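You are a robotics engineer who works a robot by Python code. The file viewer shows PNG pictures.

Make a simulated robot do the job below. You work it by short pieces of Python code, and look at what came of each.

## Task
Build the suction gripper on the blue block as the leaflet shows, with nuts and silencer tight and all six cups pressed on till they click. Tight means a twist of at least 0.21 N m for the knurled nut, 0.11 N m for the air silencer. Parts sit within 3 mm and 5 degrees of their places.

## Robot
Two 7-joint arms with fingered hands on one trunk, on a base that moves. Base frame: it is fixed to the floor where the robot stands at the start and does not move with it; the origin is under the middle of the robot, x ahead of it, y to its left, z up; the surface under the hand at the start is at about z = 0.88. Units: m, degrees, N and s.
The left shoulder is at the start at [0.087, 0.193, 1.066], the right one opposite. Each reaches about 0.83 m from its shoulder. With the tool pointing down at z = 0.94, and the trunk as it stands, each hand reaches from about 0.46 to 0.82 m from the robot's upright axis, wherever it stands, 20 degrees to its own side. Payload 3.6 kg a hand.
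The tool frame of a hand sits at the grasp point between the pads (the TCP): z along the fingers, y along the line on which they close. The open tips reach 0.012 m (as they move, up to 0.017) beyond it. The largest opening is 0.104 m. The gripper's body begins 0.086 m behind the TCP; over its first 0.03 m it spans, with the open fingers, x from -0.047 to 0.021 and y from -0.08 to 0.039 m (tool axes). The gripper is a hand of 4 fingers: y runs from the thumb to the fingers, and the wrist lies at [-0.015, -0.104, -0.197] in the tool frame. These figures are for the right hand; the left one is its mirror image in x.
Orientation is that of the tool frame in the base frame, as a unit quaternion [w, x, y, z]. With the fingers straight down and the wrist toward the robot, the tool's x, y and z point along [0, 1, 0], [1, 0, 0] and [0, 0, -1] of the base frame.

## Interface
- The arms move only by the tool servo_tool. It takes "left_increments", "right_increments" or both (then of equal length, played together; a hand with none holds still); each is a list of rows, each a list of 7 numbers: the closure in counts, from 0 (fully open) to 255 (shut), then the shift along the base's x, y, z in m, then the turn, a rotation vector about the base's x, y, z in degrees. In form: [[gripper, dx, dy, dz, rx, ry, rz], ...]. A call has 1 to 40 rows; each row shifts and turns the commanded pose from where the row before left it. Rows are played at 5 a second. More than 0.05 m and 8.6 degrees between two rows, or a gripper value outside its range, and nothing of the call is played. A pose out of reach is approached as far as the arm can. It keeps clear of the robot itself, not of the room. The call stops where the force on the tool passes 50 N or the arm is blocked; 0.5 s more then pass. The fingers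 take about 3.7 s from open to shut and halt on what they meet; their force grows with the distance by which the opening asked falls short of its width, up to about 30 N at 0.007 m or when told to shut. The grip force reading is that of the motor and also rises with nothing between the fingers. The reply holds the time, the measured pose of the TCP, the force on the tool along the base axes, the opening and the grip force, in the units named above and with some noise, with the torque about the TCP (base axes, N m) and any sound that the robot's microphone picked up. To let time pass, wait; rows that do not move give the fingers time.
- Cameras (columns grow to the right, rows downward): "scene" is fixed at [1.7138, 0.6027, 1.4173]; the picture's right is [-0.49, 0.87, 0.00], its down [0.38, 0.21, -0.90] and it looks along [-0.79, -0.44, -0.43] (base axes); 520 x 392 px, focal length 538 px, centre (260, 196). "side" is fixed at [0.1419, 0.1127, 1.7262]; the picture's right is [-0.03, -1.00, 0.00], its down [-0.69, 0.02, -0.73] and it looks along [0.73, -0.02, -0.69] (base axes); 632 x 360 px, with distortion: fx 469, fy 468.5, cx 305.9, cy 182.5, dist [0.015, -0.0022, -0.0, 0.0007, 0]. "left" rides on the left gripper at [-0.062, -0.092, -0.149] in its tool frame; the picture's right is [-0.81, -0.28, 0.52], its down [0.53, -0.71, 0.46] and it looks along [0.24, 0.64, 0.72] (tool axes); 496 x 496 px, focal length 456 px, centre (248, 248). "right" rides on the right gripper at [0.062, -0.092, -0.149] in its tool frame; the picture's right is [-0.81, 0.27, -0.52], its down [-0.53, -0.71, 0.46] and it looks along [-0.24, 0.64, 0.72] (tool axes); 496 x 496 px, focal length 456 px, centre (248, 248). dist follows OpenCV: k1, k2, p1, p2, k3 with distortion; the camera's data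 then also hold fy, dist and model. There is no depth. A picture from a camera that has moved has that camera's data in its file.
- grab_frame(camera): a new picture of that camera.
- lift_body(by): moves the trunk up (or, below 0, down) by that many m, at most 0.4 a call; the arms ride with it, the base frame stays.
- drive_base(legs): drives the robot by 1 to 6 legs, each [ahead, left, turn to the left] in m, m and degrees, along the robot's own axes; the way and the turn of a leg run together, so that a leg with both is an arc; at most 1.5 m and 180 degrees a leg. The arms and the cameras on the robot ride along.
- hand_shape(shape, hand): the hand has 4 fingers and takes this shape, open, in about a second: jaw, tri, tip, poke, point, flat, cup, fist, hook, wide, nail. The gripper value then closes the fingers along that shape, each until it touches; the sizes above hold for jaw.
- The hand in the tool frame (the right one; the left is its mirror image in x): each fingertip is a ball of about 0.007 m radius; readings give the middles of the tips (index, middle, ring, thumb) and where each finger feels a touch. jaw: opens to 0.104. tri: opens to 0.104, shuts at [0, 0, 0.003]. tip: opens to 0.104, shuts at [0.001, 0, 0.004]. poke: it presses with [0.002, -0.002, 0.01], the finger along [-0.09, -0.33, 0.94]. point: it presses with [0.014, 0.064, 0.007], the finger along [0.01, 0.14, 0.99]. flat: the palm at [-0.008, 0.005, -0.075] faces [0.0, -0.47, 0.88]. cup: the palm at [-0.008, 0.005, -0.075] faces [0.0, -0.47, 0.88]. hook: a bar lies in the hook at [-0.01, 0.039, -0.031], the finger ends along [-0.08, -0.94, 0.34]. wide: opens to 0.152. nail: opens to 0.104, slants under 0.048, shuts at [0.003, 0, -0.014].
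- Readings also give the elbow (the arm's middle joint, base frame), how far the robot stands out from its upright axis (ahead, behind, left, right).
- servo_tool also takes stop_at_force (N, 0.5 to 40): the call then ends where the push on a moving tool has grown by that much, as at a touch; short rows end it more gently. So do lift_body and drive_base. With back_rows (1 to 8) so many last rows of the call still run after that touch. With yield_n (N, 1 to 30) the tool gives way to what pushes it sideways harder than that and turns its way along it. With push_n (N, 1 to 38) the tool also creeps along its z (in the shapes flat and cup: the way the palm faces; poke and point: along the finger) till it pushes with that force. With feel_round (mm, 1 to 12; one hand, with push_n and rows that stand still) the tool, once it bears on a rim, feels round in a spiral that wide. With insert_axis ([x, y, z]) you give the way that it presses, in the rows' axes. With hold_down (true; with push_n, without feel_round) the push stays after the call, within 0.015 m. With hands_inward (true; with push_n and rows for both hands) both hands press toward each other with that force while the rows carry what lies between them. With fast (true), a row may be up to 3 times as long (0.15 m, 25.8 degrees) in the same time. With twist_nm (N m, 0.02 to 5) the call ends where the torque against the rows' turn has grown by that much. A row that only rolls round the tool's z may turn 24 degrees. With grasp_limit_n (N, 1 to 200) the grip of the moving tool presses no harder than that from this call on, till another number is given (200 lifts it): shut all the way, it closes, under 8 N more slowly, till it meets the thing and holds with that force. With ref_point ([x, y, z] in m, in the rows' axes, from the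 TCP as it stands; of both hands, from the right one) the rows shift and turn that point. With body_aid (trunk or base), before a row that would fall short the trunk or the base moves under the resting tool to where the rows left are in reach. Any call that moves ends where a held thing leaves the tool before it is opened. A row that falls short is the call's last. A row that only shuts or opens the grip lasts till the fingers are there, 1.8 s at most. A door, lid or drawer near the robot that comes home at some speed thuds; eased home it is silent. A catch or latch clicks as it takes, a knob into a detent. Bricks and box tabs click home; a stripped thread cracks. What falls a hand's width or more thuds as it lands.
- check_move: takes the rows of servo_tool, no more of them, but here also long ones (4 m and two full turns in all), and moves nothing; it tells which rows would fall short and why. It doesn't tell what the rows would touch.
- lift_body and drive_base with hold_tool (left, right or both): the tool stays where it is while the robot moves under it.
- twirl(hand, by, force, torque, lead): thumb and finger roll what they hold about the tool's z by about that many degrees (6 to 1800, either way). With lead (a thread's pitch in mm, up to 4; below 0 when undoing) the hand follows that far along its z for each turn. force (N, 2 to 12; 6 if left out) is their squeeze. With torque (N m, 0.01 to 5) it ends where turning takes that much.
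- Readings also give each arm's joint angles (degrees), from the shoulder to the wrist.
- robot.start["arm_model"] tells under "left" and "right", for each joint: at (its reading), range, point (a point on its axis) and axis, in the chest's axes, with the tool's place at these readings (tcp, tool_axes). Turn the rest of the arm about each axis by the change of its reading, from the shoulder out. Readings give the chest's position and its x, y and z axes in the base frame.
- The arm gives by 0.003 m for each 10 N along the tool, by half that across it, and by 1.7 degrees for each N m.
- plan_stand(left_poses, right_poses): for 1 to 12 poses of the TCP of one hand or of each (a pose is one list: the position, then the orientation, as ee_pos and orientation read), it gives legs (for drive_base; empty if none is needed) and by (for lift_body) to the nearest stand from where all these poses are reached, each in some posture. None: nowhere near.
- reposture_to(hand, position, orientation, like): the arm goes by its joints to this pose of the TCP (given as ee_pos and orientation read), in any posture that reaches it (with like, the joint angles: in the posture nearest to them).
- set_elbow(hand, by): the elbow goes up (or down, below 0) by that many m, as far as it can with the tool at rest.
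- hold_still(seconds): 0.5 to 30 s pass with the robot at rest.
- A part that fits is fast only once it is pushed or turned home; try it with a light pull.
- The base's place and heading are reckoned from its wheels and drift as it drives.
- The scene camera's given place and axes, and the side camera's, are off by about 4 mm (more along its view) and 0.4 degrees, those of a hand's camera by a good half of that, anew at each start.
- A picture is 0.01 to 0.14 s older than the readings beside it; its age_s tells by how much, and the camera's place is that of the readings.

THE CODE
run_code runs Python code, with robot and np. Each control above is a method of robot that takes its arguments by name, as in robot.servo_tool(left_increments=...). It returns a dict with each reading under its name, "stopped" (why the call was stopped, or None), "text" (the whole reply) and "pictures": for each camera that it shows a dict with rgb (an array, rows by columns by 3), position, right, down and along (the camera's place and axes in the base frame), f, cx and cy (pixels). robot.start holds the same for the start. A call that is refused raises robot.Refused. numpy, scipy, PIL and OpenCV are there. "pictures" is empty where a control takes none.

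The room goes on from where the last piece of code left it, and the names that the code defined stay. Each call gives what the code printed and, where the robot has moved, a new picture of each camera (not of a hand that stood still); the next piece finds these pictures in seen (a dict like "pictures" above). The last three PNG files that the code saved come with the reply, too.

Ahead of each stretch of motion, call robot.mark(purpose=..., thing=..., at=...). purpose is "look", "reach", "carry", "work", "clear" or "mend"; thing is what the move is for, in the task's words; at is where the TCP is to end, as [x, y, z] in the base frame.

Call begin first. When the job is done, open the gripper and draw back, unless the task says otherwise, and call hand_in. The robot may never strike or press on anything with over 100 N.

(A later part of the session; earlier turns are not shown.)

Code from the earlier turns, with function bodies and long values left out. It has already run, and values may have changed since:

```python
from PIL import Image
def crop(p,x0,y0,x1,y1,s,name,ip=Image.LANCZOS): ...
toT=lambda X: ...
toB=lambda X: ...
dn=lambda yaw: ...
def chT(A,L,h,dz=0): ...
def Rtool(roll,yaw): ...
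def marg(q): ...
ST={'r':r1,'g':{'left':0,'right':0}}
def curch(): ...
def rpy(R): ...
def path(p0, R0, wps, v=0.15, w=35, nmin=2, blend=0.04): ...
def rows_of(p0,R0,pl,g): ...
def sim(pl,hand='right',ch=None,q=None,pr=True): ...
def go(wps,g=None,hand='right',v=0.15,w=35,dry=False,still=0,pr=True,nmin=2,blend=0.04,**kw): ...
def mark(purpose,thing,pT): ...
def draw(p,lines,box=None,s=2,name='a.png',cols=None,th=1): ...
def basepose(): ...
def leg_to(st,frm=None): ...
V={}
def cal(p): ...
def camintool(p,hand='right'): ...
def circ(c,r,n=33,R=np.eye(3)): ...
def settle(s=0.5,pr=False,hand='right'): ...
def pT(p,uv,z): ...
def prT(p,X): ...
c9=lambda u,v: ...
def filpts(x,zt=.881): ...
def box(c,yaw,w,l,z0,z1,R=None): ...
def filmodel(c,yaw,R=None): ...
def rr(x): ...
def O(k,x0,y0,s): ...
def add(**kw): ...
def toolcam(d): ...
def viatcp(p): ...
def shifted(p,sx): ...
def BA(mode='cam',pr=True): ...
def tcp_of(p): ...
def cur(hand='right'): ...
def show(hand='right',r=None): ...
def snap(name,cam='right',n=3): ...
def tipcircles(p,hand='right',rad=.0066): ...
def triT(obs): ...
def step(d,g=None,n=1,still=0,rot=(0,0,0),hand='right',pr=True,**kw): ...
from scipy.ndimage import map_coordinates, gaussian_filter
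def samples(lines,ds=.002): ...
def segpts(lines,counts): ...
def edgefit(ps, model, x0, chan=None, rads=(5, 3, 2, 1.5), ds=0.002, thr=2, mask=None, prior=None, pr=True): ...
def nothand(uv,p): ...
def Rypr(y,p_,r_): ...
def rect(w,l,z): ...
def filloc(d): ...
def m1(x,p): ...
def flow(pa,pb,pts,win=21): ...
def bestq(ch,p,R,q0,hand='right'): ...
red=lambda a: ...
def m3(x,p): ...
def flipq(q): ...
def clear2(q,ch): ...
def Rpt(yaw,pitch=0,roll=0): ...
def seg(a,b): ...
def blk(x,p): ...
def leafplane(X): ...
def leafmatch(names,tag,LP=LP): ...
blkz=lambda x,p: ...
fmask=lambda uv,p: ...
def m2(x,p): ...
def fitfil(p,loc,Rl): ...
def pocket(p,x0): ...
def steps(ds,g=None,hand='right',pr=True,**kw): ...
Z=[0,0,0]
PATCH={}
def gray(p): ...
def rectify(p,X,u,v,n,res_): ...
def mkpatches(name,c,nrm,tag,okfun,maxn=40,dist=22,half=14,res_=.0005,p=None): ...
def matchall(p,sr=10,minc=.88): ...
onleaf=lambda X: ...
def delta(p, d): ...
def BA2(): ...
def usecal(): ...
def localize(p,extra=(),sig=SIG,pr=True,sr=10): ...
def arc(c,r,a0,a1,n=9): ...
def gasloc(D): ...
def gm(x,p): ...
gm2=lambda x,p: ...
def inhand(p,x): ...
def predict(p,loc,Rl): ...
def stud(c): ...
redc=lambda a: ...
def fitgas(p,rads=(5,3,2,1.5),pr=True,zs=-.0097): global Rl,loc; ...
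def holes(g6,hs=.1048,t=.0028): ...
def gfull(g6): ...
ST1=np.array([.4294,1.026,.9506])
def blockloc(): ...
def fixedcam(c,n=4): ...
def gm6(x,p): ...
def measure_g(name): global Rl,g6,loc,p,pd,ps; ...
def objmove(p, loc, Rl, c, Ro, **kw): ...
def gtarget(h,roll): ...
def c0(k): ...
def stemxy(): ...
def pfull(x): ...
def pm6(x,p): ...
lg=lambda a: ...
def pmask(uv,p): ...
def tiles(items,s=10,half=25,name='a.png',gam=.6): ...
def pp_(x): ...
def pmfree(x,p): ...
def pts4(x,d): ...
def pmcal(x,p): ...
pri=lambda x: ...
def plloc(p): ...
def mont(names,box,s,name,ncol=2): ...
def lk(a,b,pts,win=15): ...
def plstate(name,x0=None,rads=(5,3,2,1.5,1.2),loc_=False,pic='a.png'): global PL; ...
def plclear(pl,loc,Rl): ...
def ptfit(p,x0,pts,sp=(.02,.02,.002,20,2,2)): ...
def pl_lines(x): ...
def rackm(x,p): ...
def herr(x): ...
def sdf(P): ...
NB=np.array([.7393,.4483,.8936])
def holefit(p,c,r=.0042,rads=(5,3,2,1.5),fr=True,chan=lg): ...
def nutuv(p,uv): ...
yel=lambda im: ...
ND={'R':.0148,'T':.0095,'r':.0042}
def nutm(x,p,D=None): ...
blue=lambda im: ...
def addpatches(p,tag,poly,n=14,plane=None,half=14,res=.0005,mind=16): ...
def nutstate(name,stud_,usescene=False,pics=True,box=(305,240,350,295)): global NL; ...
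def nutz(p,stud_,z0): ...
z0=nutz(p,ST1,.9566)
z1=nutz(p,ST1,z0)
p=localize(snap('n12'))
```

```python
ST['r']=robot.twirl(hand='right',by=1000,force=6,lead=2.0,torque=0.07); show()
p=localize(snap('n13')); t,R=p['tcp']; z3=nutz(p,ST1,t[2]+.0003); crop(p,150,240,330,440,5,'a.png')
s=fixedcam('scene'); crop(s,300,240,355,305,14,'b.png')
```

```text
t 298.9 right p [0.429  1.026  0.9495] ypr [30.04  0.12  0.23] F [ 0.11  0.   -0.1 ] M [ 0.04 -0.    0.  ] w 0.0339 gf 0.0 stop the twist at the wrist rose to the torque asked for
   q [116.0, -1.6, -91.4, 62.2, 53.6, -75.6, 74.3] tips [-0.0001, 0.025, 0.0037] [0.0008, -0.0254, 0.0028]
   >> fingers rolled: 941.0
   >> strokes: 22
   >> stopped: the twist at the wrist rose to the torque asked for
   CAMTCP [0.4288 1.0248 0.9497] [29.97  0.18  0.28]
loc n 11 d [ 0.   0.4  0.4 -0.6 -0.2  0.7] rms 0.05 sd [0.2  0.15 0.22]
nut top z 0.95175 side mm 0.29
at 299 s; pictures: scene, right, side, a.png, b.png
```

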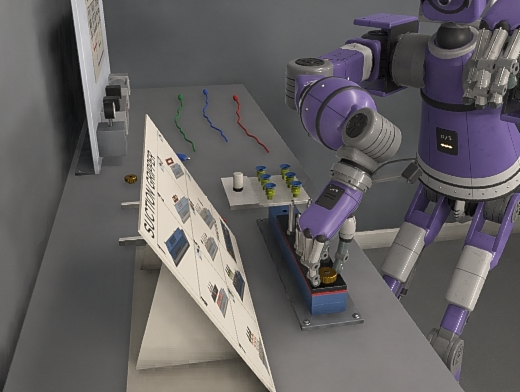

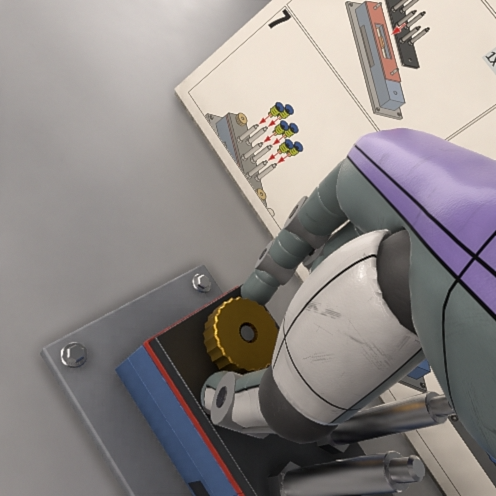

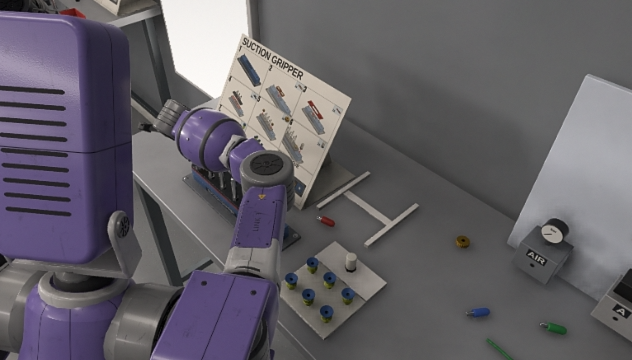

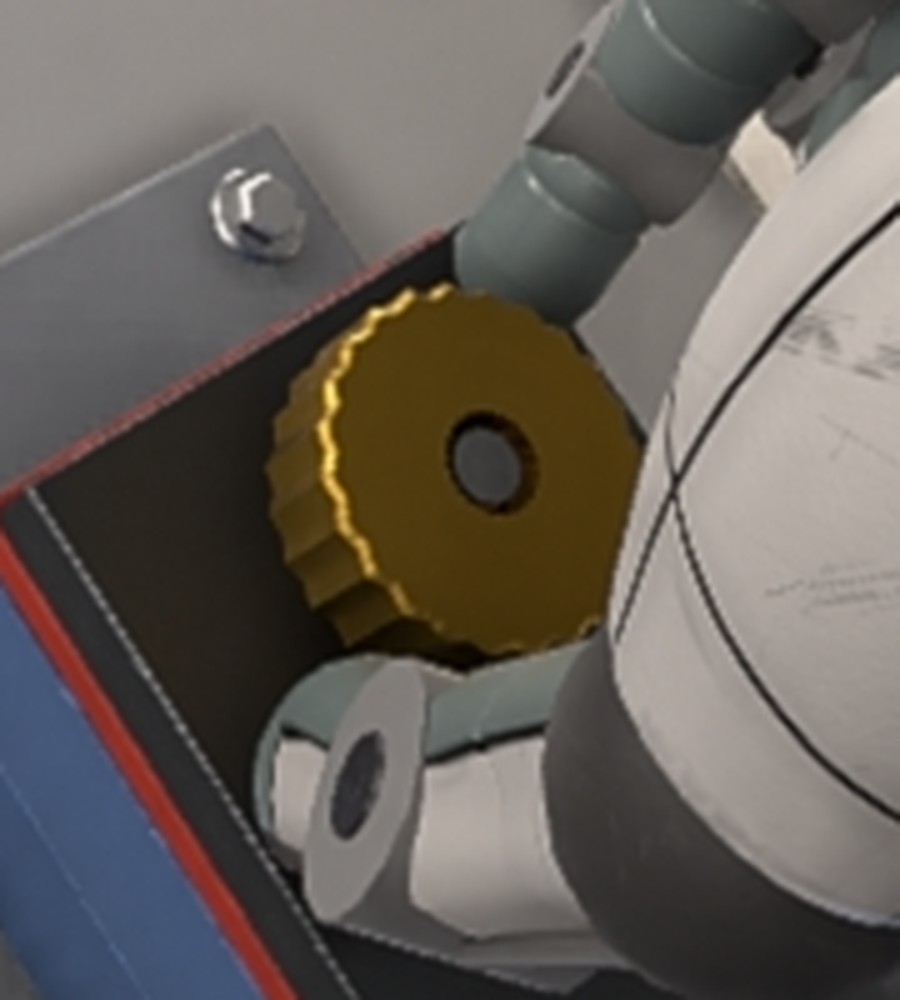

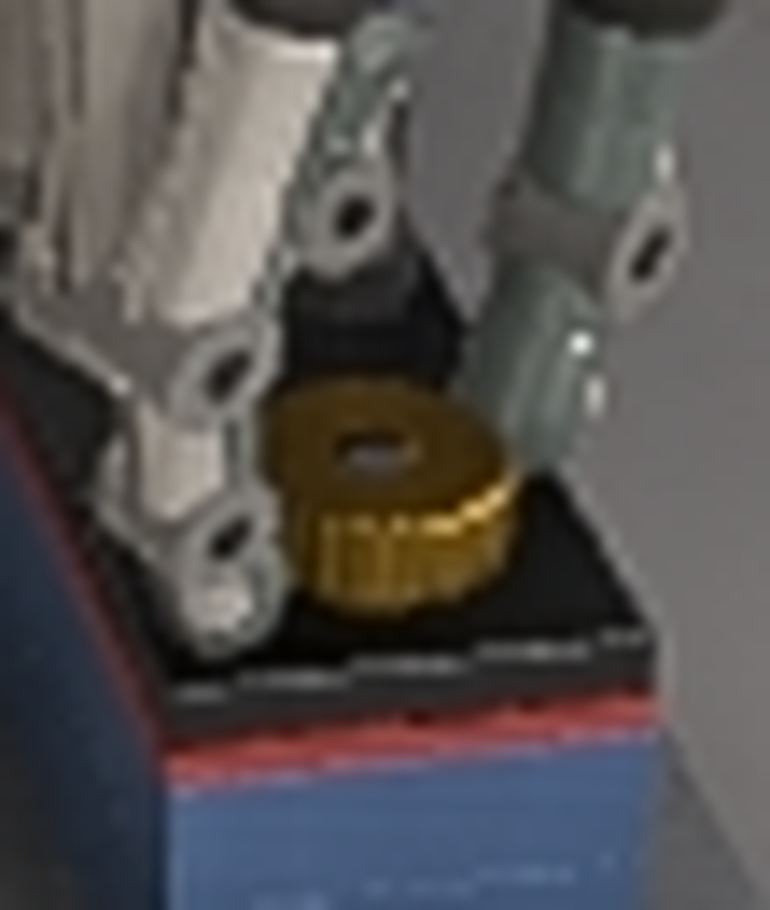

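```python
def ribphase(p,c,rr=.0146):
    # phase of the 24 ribs on the top rim (deg, mod 15)
    v=toT(p['position'])-c; a=np.degrees(np.arctan2(v[1],v[0])); an=np.arange(a-75,a+45,.5); im=p['rgb'].mean(2)
    best=[]
    for n in (20,24):
        rs=np.arange(rr-.0012,rr+.0012,.0001); pk=[]
        for th in an:
            uv=prT(p,c+np.c_[rs*np.cos(np.radians(th)),rs*np.sin(np.radians(th)),0*rs])-.5; pr_=map_coordinates(im,[uv[:,1],uv[:,0]],order=3); pk.append(rs[pr_.argmax()])
        pk=np.array(pk)-np.mean(pk); z=(pk*np.exp(1j*np.radians(an*n))).mean(); best.append((n,round(abs(z)*1e3,3),round(np.degrees(np.angle(z))/n,1)))
    return best
cN=np.r_[ST1[:2],z3]; print(ribphase(p,cN))
steps([Z]*5,g=255,grasp_limit_n=22); print(ST['r']['right_fingertips'])
t,R=p['tcp']; ref=[float(v) for v in toB(np.r_[ST1[:2]-t[:2],0])]
steps([[0,0,0,0,0,-2]]*15,twist_nm=0.28,ref_point=ref); print(ST['r']['right_fingertips'])
p=localize(snap('n14')); z4=nutz(p,ST1,z3); print(ribphase(p,cN)); crop(p,150,240,330,440,5,'a.png')
```

```text
[(20, np.float64(0.028), np.float64(4.7)), (24, np.float64(0.112), np.float64(5.6))]
t 300.9 right p [0.4289 1.0261 0.9492] ypr [30.04  0.05  0.32] F [ 0.06 -0.16  0.03] M [0.   0.   0.04] w 0.0212 gf 22.6 stop None
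   q [116.0, -1.6, -91.4, 62.2, 53.6, -75.5, 74.2] tips [-0.0002, 0.0181, 0.0038] [-0.0001, -0.0186, 0.003]
   >> right_touch: [[-0.0007, 0.0151, 0.0043], -, -, [0.0003, -0.0147, 0.003]]
   >> right joints allow a turn about the tool's z of: [40.0, -80.0]
   CAMTCP [0.4287 1.0248 0.9494] [30.07  0.18  0.3 ]
[[-0.0002, 0.0181, 0.0038], [-0.0077, -0.003, -0.0579], [-0.025, -0.0052, -0.0643], [-0.0001, -0.0186, 0.003]]
t 307.1 right p [0.4284 1.0225 0.9484] ypr [-0.04  0.11  0.04] F [ -0.98 -10.28   0.2 ] M [-0.01 -0.02  0.22] w 0.021 gf 22.0 stop None
   q [115.2, -15.0, -90.2, 42.5, 51.0, -90.3, 93.0] tips [-0.0002, 0.0181, 0.0038] [0.0028, -0.018, 0.0032]
   >> right_touch: [[0.0016, 0.0145, 0.0035], -, -, [0.0039, -0.014, 0.0027]]
   >> right joints allow a turn about the tool's z of: [10.0, -110.0]
   CAMTCP [0.4264 1.0197 0.9485] [-0.04  0.05 -0.06]
[[-0.0002, 0.0181, 0.0038], [-0.0083, -0.0014, -0.0591], [-0.0255, -0.0051, -0.0648], [0.0028, -0.018, 0.0032]]
loc n 12 d [ 1.3  1.8  1.4 -2.9 -0.1  2. ] rms 0.11 sd [0.16 0.23 0.18]
nut top z 0.95138 side mm 0.28
[(20, np.float64(0.085), np.float64(7.9)), (24, np.float64(0.113), np.float64(3.5))]
at 307 s; pictures: scene, right, side, a.png
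```

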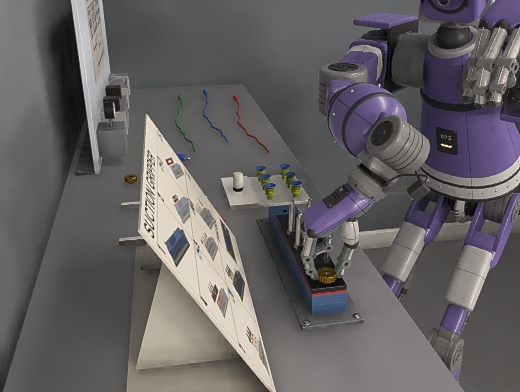

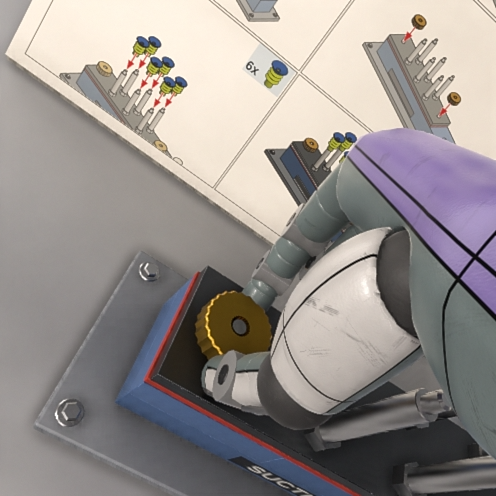

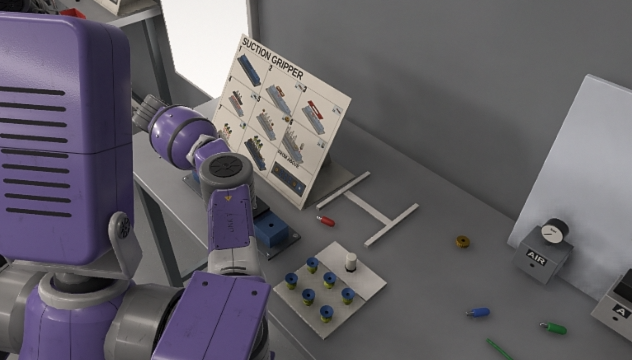

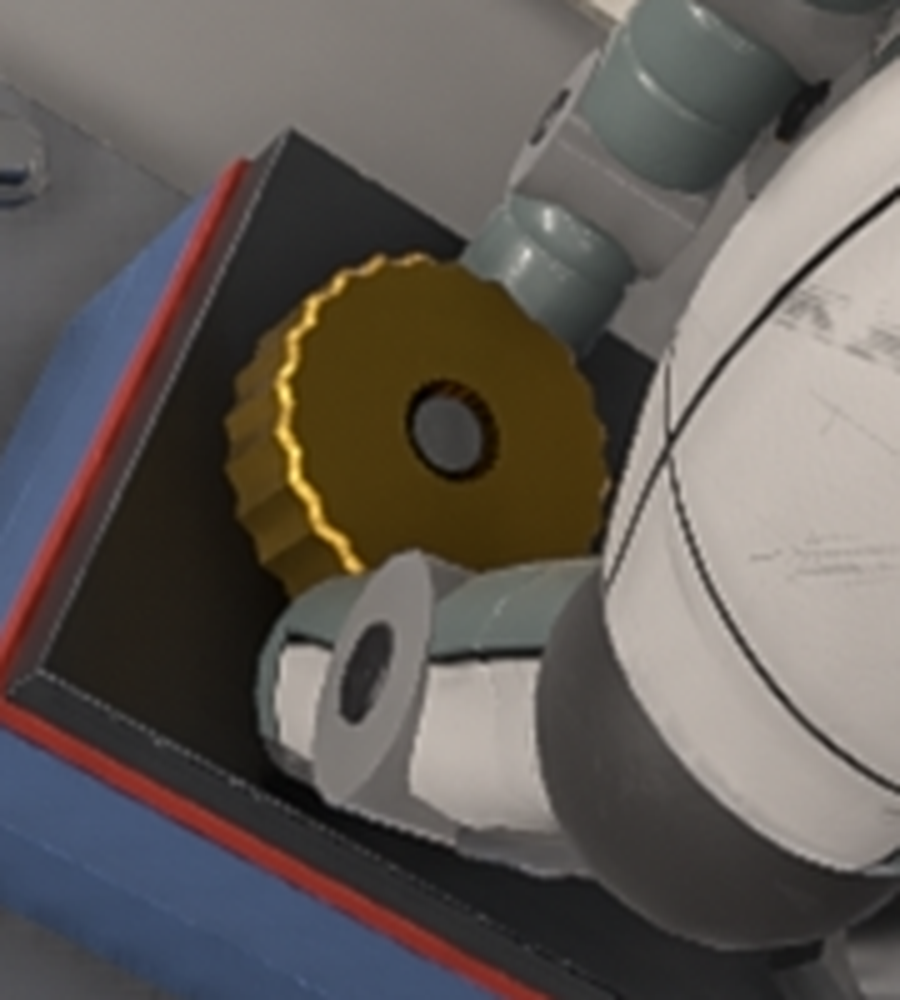

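```python
def torq(c,n=4,tcp=None):
    out=[]
    for i in range(n):
        settle(.5); r=ST['r']; F=toT(r['right_mean force']); M=toT(r['right_wrist_torque']); t=tcp if tcp is not None else cur()[0]
        out.append(M[2]+np.cross(t-c,F)[2]); print(r['t'],F.round(2),M.round(2),round(out[-1],3),r.get('right_touch'))
    print('mean',np.mean(out).round(3))
torq(cN,3,p['tcp'][0])
def unwrap(p,c,name=None,r0=.011,r1=.018):
    an=np.arange(0,360,.333); rs=np.linspace(r0,r1,70); A_,R_=np.meshgrid(np.radians(an),rs)
    P=c+np.c_[(R_*np.cos(A_)).ravel(),(R_*np.sin(A_)).ravel(),0*R_.ravel()]; uv=prT(p,P)-.5
    return np.stack([map_coordinates(p['rgb'][...,k].astype(float),[uv[:,1],uv[:,0]],order=3).reshape(A_.shape) for k in range(3)],-1)
ims=[unwrap(localize(cal(V[k]),pr=False),np.r_[ST1[:2],zz]) for k,zz in [('n13',z3),('n14',z4)]]
Image.fromarray(np.clip(np.vstack(ims)*1.5,0,255).astype(np.uint8)).save('a.png')
```

```text
307.6 [ -1.47 -10.24   0.13] [-0.05 -0.01  0.23] 0.241 [[0.0019, 0.0147, 0.0039], None, None, [0.0045, -0.0132, 0.0033]]
308.1 [ -1.49 -10.58  -0.02] [-0.04  0.03  0.19] 0.202 [[0.0006, 0.0144, 0.0041], None, None, [0.0026, -0.0134, 0.0034]]
308.6 [-1.2  -9.74  0.4 ] [-0.03 -0.02  0.17] 0.182 [[0.0018, 0.0153, 0.0037], None, None, [0.003, -0.014, 0.0032]]
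mean 0.208
at 309 s; pictures: scene, side, a.png
```

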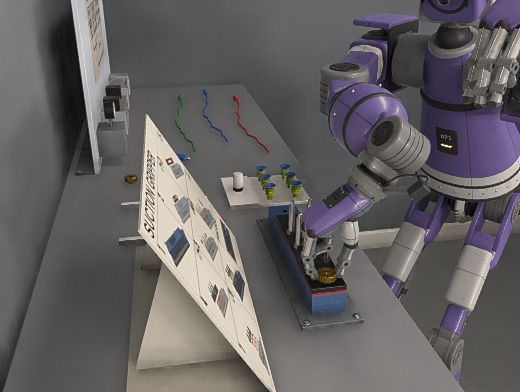

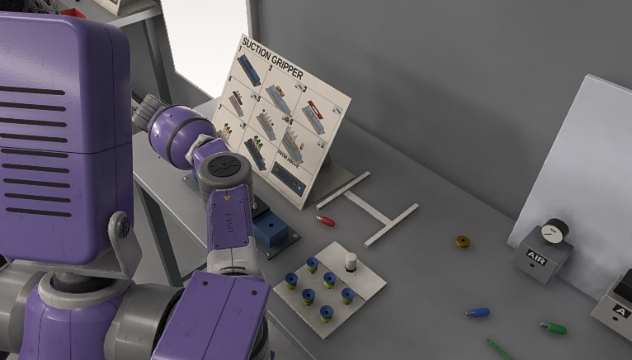

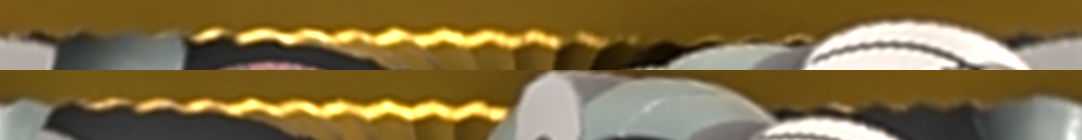

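```python
t=p['tcp'][0]; ref=[float(v) for v in toB(np.r_[ST1[:2]-t[:2],0])]
steps([[0.00003,.00015,0,0,0,-1.25]]*8,twist_nm=0.11,ref_point=ref); print(ST['r']['right_fingertips'])
p=localize(snap('n15')); z5=nutz(p,ST1,z4); print(ribphase(p,cN)); crop(p,150,240,330,440,5,'b.png')
torq(cN,3,p['tcp'][0])
ims.append(unwrap(p,np.r_[ST1[:2],z5])); Image.fromarray(np.clip(np.vstack(ims)*1.5,0,255).astype(np.uint8)).save('a.png')
```

```text
t 310.4 right p [0.4272 1.0237 0.9497] ypr [-9.68  0.19  0.17] F [-0.68 -8.55  0.9 ] M [ 0.01 -0.02  0.26] w 0.021 gf 21.7 stop None
   q [115.1, -23.1, -89.4, 26.9, 50.6, -91.5, 94.9] tips [0.0003, 0.0179, 0.004] [-0.0019, -0.0178, 0.004]
   >> right_touch: [[0.0009, 0.0154, 0.0038], -, -, [0.001, -0.0141, 0.003]]
   >> right joints allow a turn about the tool's z of: [0.0, -120.0]
   CAMTCP [0.4278 1.0219 0.9488] [-9.61  0.14  0.06]
[[0.0003, 0.0179, 0.004], [-0.0083, -0.0014, -0.0591], [-0.0255, -0.0051, -0.0648], [-0.0019, -0.0178, 0.004]]
loc n 17 d [ 0.1  0.7  0.8 -3.2 -0.5  4.9] rms 1.4 sd [0.08 0.15 0.15]
nut top z 0.95039 side mm -0.48
[(20, np.float64(0.103), np.float64(6.2)), (24, np.float64(0.169), np.float64(3.5))]
310.9 [-1.49 -9.23 -0.18] [ 0.01 -0.01  0.23] 0.239 [[0.0008, 0.015, 0.0038], None, None, [-0.0003, -0.0141, 0.0036]]
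311.4 [-1.86 -8.95  0.07] [-0.03 -0.02  0.22] 0.227 [[0.0004, 0.0148, 0.0039], None, None, [-0.0005, -0.0148, 0.0032]]
311.9 [-1.39 -9.92 -0.24] [-0.04 -0.03  0.23] 0.24 [[0.0013, 0.015, 0.004], None, None, [0.0013, -0.0147, 0.0021]]
mean 0.235
at 312 s; pictures: scene, right, side, b.png, a.png
```

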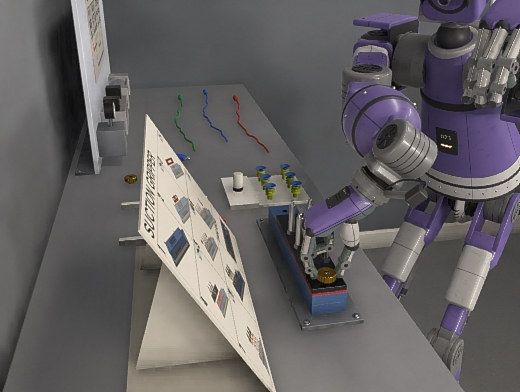

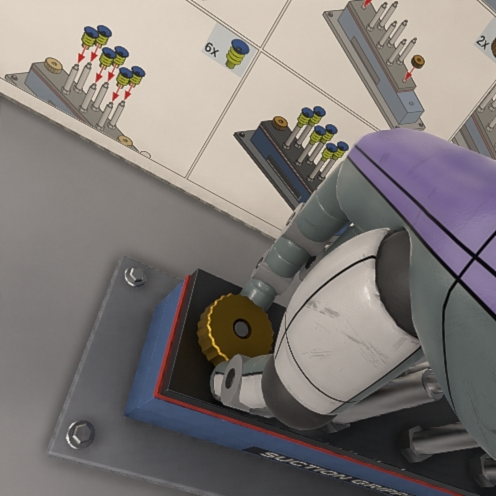

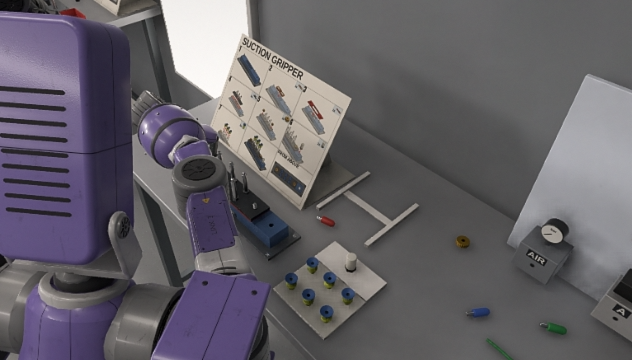

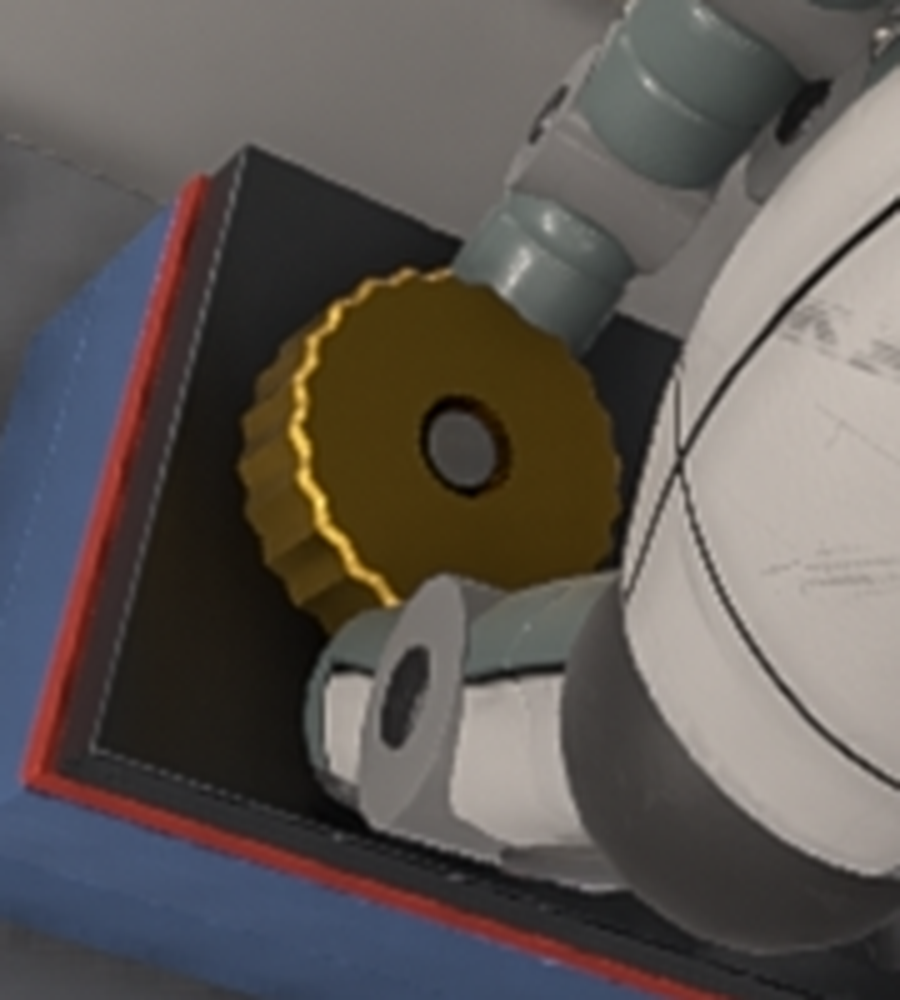

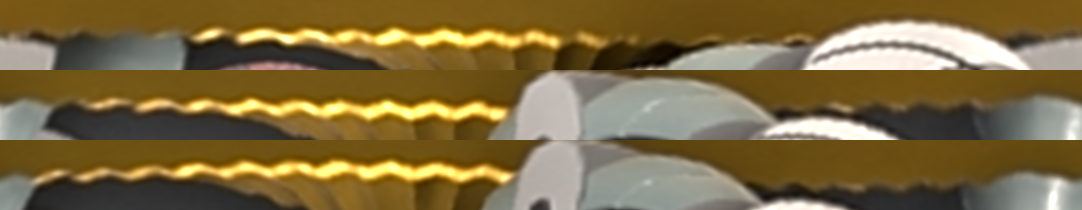

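```python
t,R=cur(); d=R@np.array([-.0005,0,0])
steps([[d[0],d[1],0]]*4+[Z,Z]); print(ST['r']['right_fingertips'])
p=localize(snap('n16')); z5=nutz(p,ST1,z4); print(ribphase(p,cN)); crop(p,150,240,330,440,5,'b.png')
torq(cN,3,p['tcp'][0])
M=matchall(cal(V['n16'])); print({k:(prT(p,PATCH[k]['X'])[0]-v).round(1).tolist() for k,v in M.items() if PATCH[k].get('ok')})
```

```text
t 313.5 right p [0.4267 1.0265 0.9506] ypr [-9.9   0.04  0.72] F [2.75 6.78 0.05] M [ 0.02 -0.03 -0.04] w 0.0223 gf 22.2 stop None
   q [115.2, -23.1, -89.4, 27.1, 50.4, -91.3, 95.6] tips [0.0017, 0.0189, 0.004] [0.002, -0.0181, 0.003]
   >> right_touch: [[0.0026, 0.0159, 0.0041], -, -, [0.0016, -0.013, 0.0023]]
   >> right joints allow a turn about the tool's z of: [0.0, -130.0]
   CAMTCP [0.4281 1.0264 0.949 ] [-9.82  0.08  0.64]
[[0.0017, 0.0189, 0.004], [-0.0083, -0.0014, -0.0591], [-0.0255, -0.0051, -0.0648], [0.002, -0.0181, 0.003]]
loc n 17 d [-0.4 -0.6  1.  -2.2 -1.2  1.7] rms 0.16 sd [0.07 0.13 0.15]
nut top z 0.95189 side mm 0.61
[(20, np.float64(0.017), np.float64(0.2)), (24, np.float64(0.111), np.float64(3.8))]
314.0 [ 3.31  8.53 -0.2 ] [ 0.02 -0.04 -0.11] -0.125 [[0.0014, 0.0159, 0.0043], None, None, [0.0002, -0.0132, 0.0031]]
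314.5 [3.43 8.73 0.14] [ 0.03 -0.07 -0.16] -0.175 [[0.0005, 0.0159, 0.004], None, None, [-0.0031, -0.0148, 0.0036]]
315.0 [ 3.52  8.19 -0.09] [ 0.07 -0.07 -0.02] -0.034 [[0.0016, 0.0147, 0.0036], None, None, [-0.0079, -0.0125, 0.0019]]
mean -0.111
{'Pa4': [0.2, -0.1], 'Pa5': [0.2, -0.3], 'Pa6': [0.1, -0.1], 'Pa7': [0.1, -0.1], 'Pa12': [0.2, -0.1], 'Pa16': [0.1, -0.0], 'Pa23': [-0.0, 0.5], 'Pc0': [-0.1, -0.3], 'N2': [0.1, 0.2], 'N3': [-0.1, 0.0], 'N5': [-0.1, 0.0], 'N7': [-0.1, 0.1], 'N8': [-0.0, 0.1], 'N10': [-0.1, 0.0], 'N11': [-0.1, -0.0], 'N12': [-0.1, 0.1], 'N13': [-0.2, 0.2]}
at 315 s; pictures: scene, side, b.png
```

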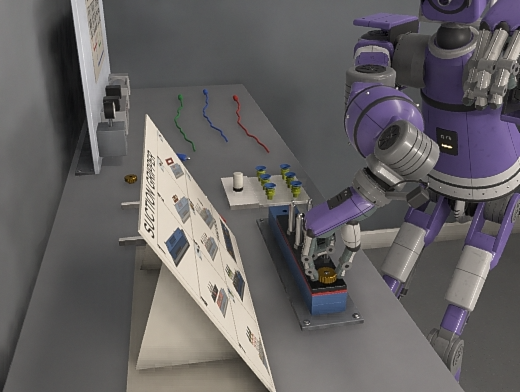

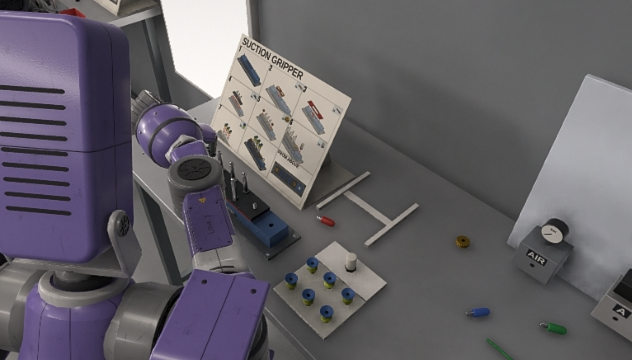

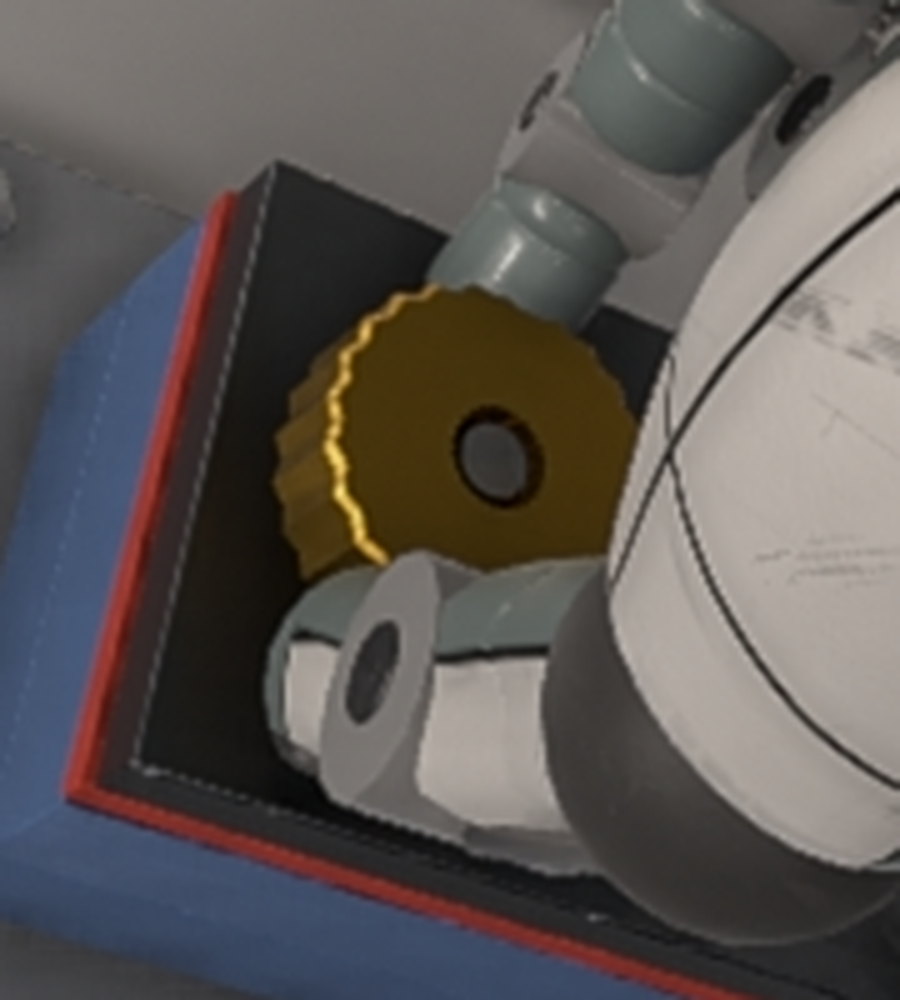

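```python
mark('work','knurled nut',np.r_[ST1[:2],.9505])
ST['r']=robot.hand_shape(shape='tri',hand='right'); ST['g']['right']=0; show()
p=localize(snap('n17')); z5=nutz(p,ST1,z4); print(ribphase(p,np.r_[ST1[:2],z5])); crop(p,150,240,330,440,5,'a.png')
t,R=p['tcp']; t0,_=cur(); tgt=np.r_[ST1[:2],.9508]-Rpt(38)@[.0005,.0005,0]+(t0-t)
n=len(path(t0,R,[(tgt,Rpt(38))],w=30))
go([(tgt,Rpt(38))],w=30,g=list(np.linspace(60,158,n)),still=1,grasp_limit_n=200)
p=localize(snap('n18')); z5=nutz(p,ST1,z4); print(ribphase(p,np.r_[ST1[:2],z5])); crop(p,0,0,496,496,2,'b.png'); t,R=p['tcp']; print(R.T@(np.r_[ST1[:2],z5]-t))
```

```text
t 315.9 right p [0.4258 1.0268 0.9488] ypr [-9.9  -0.06  0.22] F [ 0.51 -0.18 -0.4 ] M [0.01 0.   0.02] w 0.0946 gf 0.1 stop None
   q [115.1, -23.7, -89.4, 25.9, 50.5, -91.3, 94.9] tips [0.0085, 0.056, 0.0034] [-0.0022, -0.0547, 0.003]
   CAMTCP [0.4262 1.0236 0.9502] [-9.91  0.02  0.17]
loc n 17 d [ 0.6  0.8 -0.3 -1.2 -0.1  2.7] rms 0.19 sd [0.08 0.16 0.15]
nut top z 0.95045 side mm 1.52
[(20, np.float64(0.06), np.float64(-2.9)), (24, np.float64(0.07), np.float64(2.3))]
t 322.4 right p [0.4285 1.0263 0.9518] ypr [37.64 -0.02 -0.16] F [-0.03  0.42 -0.4 ] M [ 0.02  0.01 -0.03] w 0.0393 gf 0.1 stop None
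   q [114.6, 0.6, -88.7, 64.3, 52.7, -72.8, 66.4] tips [0.0083, 0.0263, 0.0036] [-0.0001, -0.0279, 0.0029]
   >> right joints allow a turn about the tool's z of: [40.0, -80.0]
   CAMTCP [0.4296 1.0257 0.9497] [37.62 -0.09 -0.13]
loc n 15 d [-0.4  0.2  1.4 -0.3 -0.1  1.3] rms 0.1 sd [0.1  0.15 0.15]
nut top z 0.95077 side mm -1.0
[(20, np.float64(0.023), np.float64(5.6)), (24, np.float64(0.11), np.float64(0.5))]
[-0.0001  0.0002  0.0003]
at 322 s; pictures: scene, right, side, a.png, b.png
```

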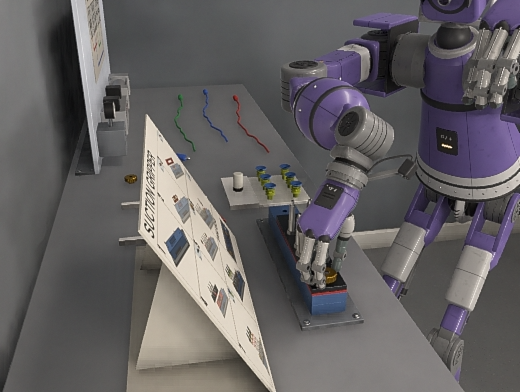

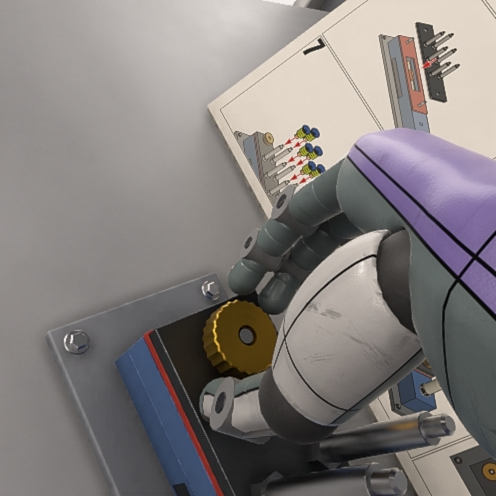

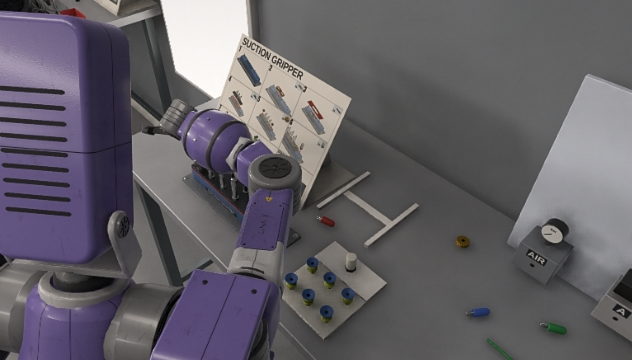

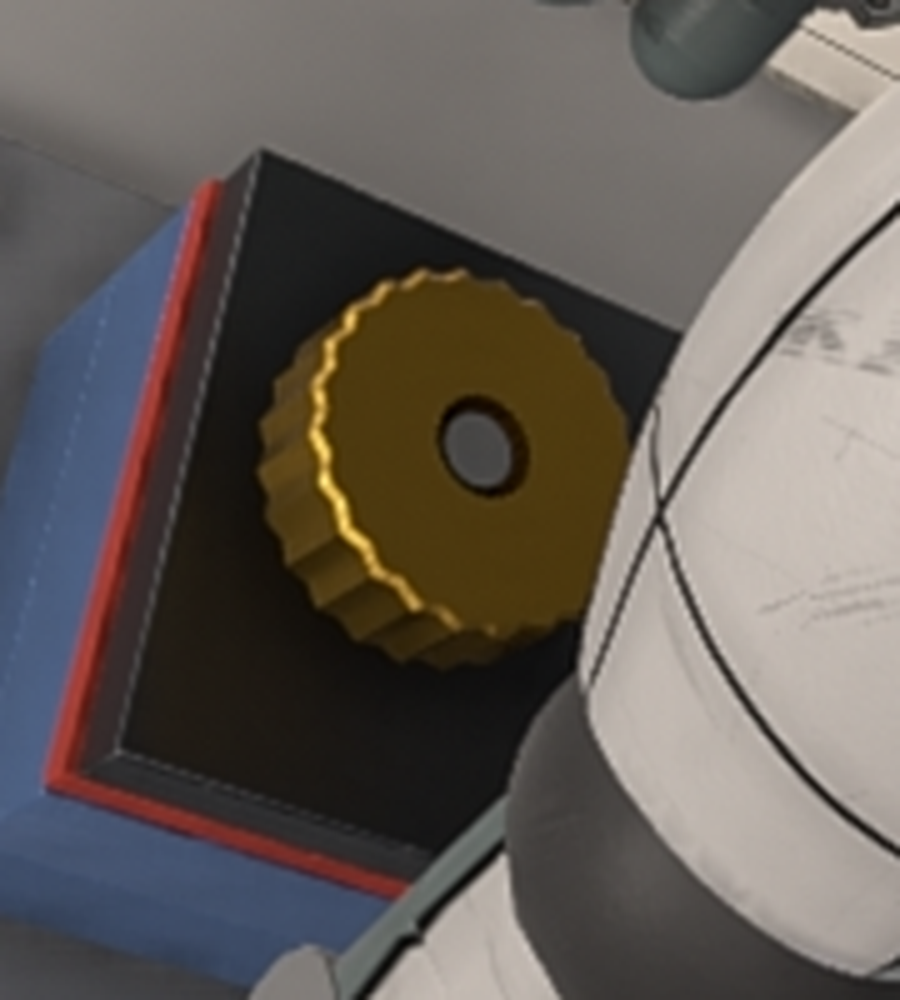

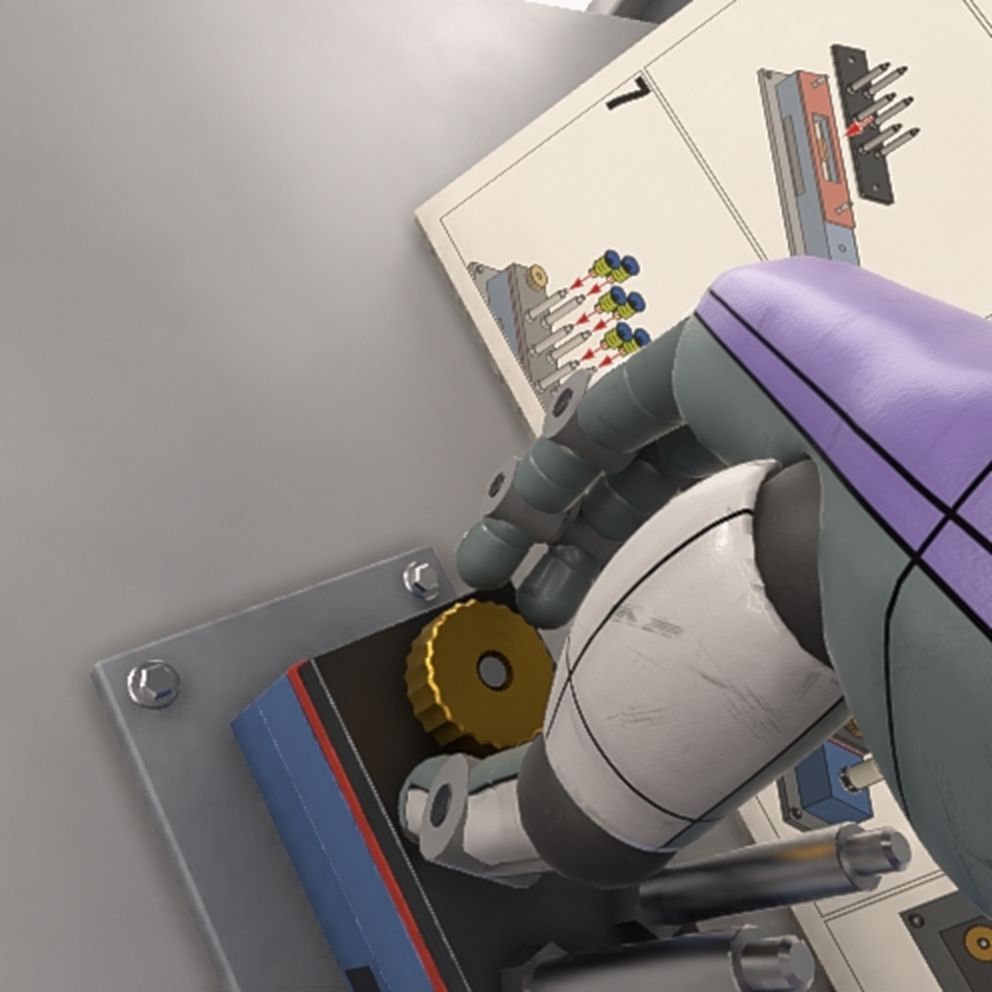

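```python
def nutc(p,c0):
    xx=edgefit([p],lambda x,p:nutm(np.r_[x[:2],c0[2],0,0],p)[1:]+[arc(np.r_[x[:2],c0[2]],ND['R'],*(lambda a:(a-80,a+30))(np.degrees(np.arctan2(*(toT(p['position'])-c0)[1::-1]))),41)],c0[:2],chan=lg,ds=.0004,rads=(4,3,2),pr=False); return np.r_[xx,c0[2]]
def studc(p,c0):
    im=p['rgb']; g=(im[...,2]-.6*im[...,0]); uv=prT(p,c0[None])[0]; yy,xx=np.mgrid[:496,:496]+.5; m=(np.hypot(xx-uv[0],yy-uv[1])<13); w=np.clip(g,0,None)*m; w=np.clip(w/np.percentile(w[m],90),0,1); w[w<.25]=0
    return pT(p,((w*xx).sum()/w.sum(),(w*yy).sum()/w.sum()),c0[2])
def phase(p,stud_):
    c=studc(p,stud_); return ((c-stud_)*1000).round(2),ribphase(p,c+[0,0,.0008])[1]
for k in ['n13','n14','n15','n16','n17','n18']: print(k,phase(localize(cal(V[k]),pr=False),ST1))
steps([Z]*5,g=255,grasp_limit_n=24); print(ST['r']['right_fingertips'])
t,R=p['tcp']; ref=[float(v) for v in toB(np.r_[ST1[:2]-t[:2],0])]
steps([[0,0,0,0,0,-2]]*16,twist_nm=0.30,ref_point=ref); print(ST['r']['right_fingertips'])
p=localize(snap('n19')); print(phase(p,ST1),p['tcp'][0]-ST1); crop(p,150,240,330,440,5,'a.png')
```

```text
n13 (array([ 0.09, -0.1 ,  0.  ]), (24, np.float64(0.101), np.float64(5.0)))
n14 (array([-0.28, -0.13,  0.  ]), (24, np.float64(0.136), np.float64(2.2)))
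n15 (array([-0.26, -0.58,  0.  ]), (24, np.float64(0.161), np.float64(1.6)))
n16 (array([-0.09, -0.6 ,  0.  ]), (24, np.float64(0.115), np.float64(2.2)))
n17 (array([-0.13, -0.86,  0.  ]), (24, np.float64(0.138), np.float64(1.2)))
n18 (array([ 0.12, -0.05,  0.  ]), (24, np.float64(0.099), np.float64(0.7)))
t 324.5 right p [0.4281 1.0279 0.951 ] ypr [37.64  0.    0.  ] F [0.28 0.49 0.3 ] M [-0.01  0.03  0.  ] w 0.0204 gf 17.2 stop None
   q [114.6, 0.6, -88.7, 64.2, 52.8, -72.7, 66.3] tips [0.0099, 0.0156, 0.0044] [-0.0013, -0.0202, 0.0028]
   >> right_touch: [[0.007, 0.0119, 0.0044], [-0.0075, 0.0109, 0.0026], -, [0.0003, -0.0161, 0.0036]]
   >> right joints allow a turn about the tool's z of: [40.0, -80.0]
   CAMTCP [0.4301 1.0261 0.9499] [37.64 -0.11 -0.09]
[[0.0099, 0.0156, 0.0044], [-0.008, 0.0166, 0.0029], [-0.0251, -0.0058, -0.0628], [-0.0013, -0.0202, 0.0028]]
t 330.5 right p [0.4291 1.0276 0.9508] ypr [ 6.54 -0.3   0.12] F [1.22 4.91 0.4 ] M [ 0.03 -0.03  0.33] w 0.0187 gf 23.5 stop None
   q [114.8, -12.6, -89.4, 46.4, 49.7, -87.5, 88.9] tips [0.0091, 0.014, 0.003] [-0.0009, -0.0211, 0.0016]
   >> right_touch: [[0.0065, 0.0107, 0.0034], [-0.0069, 0.013, 0.004], -, [-0.001, -0.016, 0.0021]]
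   >> right joints allow a turn about the tool's z of: [10.0, -110.0]
   CAMTCP [0.4281 1.0265 0.9507] [ 6.5  -0.04  0.08]
[[0.0091, 0.014, 0.003], [-0.0094, 0.0166, 0.0034], [-0.0254, -0.0042, -0.0662], [-0.0009, -0.0211, 0.0016]]
loc n 10 d [ 0.9  1.4  1.2 -1.6 -0.1  1.6] rms 0.12 sd [0.28 0.19 0.25]
(array([ 0.11, -0.5 ,  0.  ]), (24, np.float64(0.079), np.float64(1.2))) [-0.0004  0.0019  0.0013]
at 330 s; pictures: scene, right, side, a.png
```

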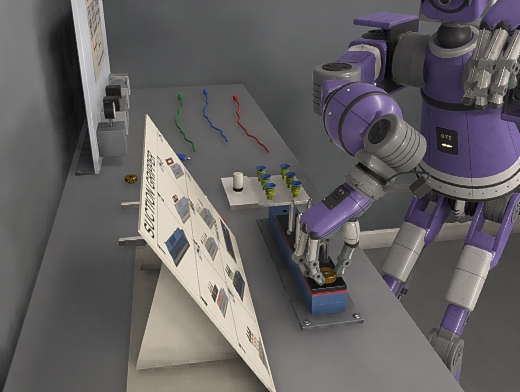

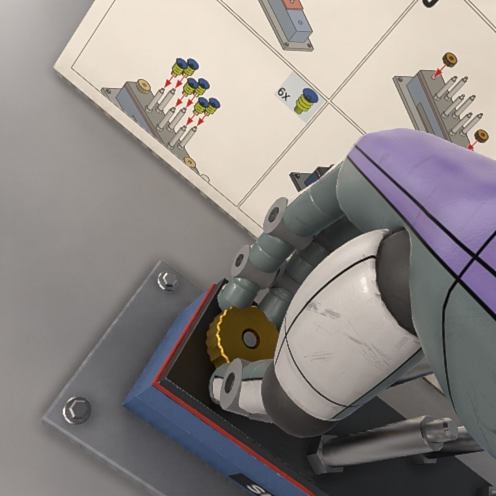

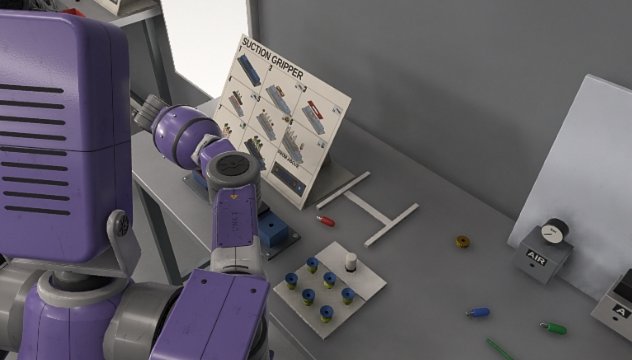

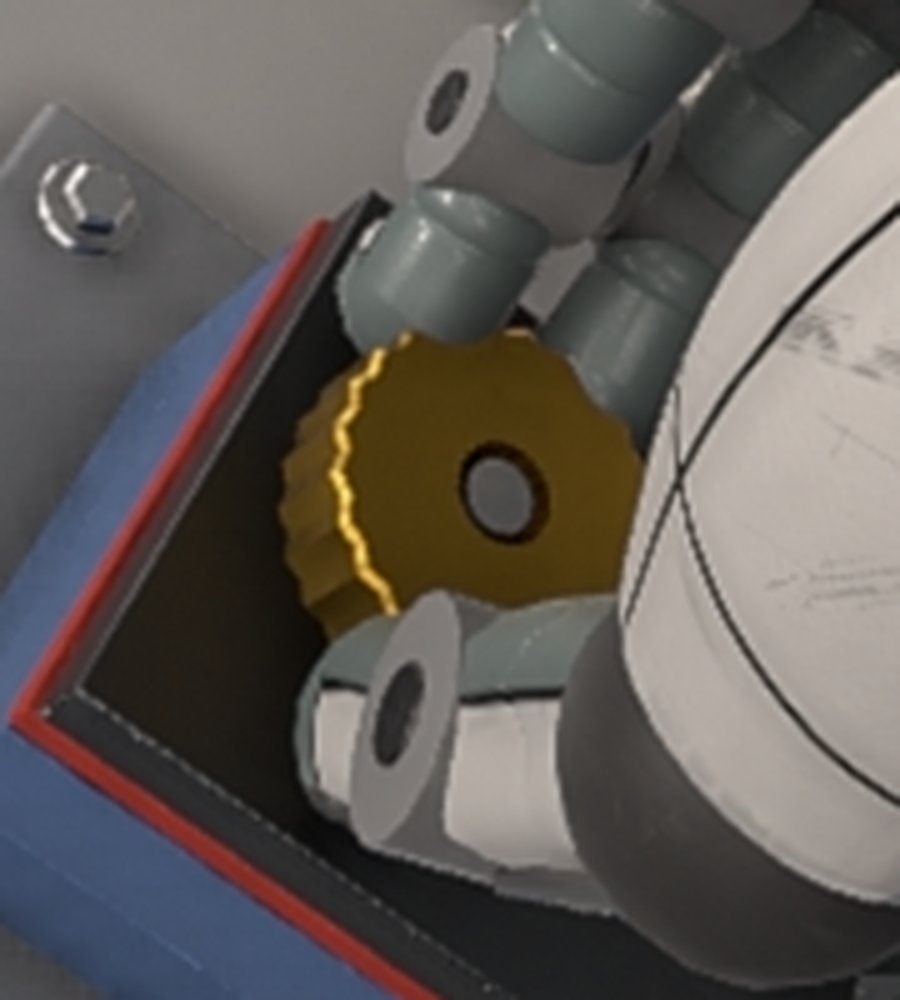

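```python
torq(cN,2,p['tcp'][0])
t0,R0=cur()
Wp=[([.4293,1.029,1.032],Rpt(10)),([.435,.90,1.04],Rpt(18)),([.49,.72,1.03],Rpt(25)),([.66,.52,.98],Rpt(25)),(np.r_[NB[:2],.932],Rpt(25))]
go(Wp,v=.2,dry=True)
```

```text
331.0 [-0.27  5.07 -0.16] [ 0.05 -0.02  0.31] 0.308 [[0.0067, 0.0107, 0.0031], [-0.0073, 0.0118, 0.0035], None, [-0.0013, -0.0163, 0.0034]]
331.5 [-0.07  4.82  0.52] [0.   0.   0.33] 0.328 [[0.007, 0.011, 0.0028], [-0.0071, 0.0119, 0.0036], None, [-0.0007, -0.0161, 0.0027]]
mean 0.318
sim rows 22 worst (0.016, 'stems', 'palm', 0) err 0.0001 marg 11 q [106.  76. -83.  69.  86. -48.   4.]
every row is in reach
at 331 s; pictures: scene, side
```

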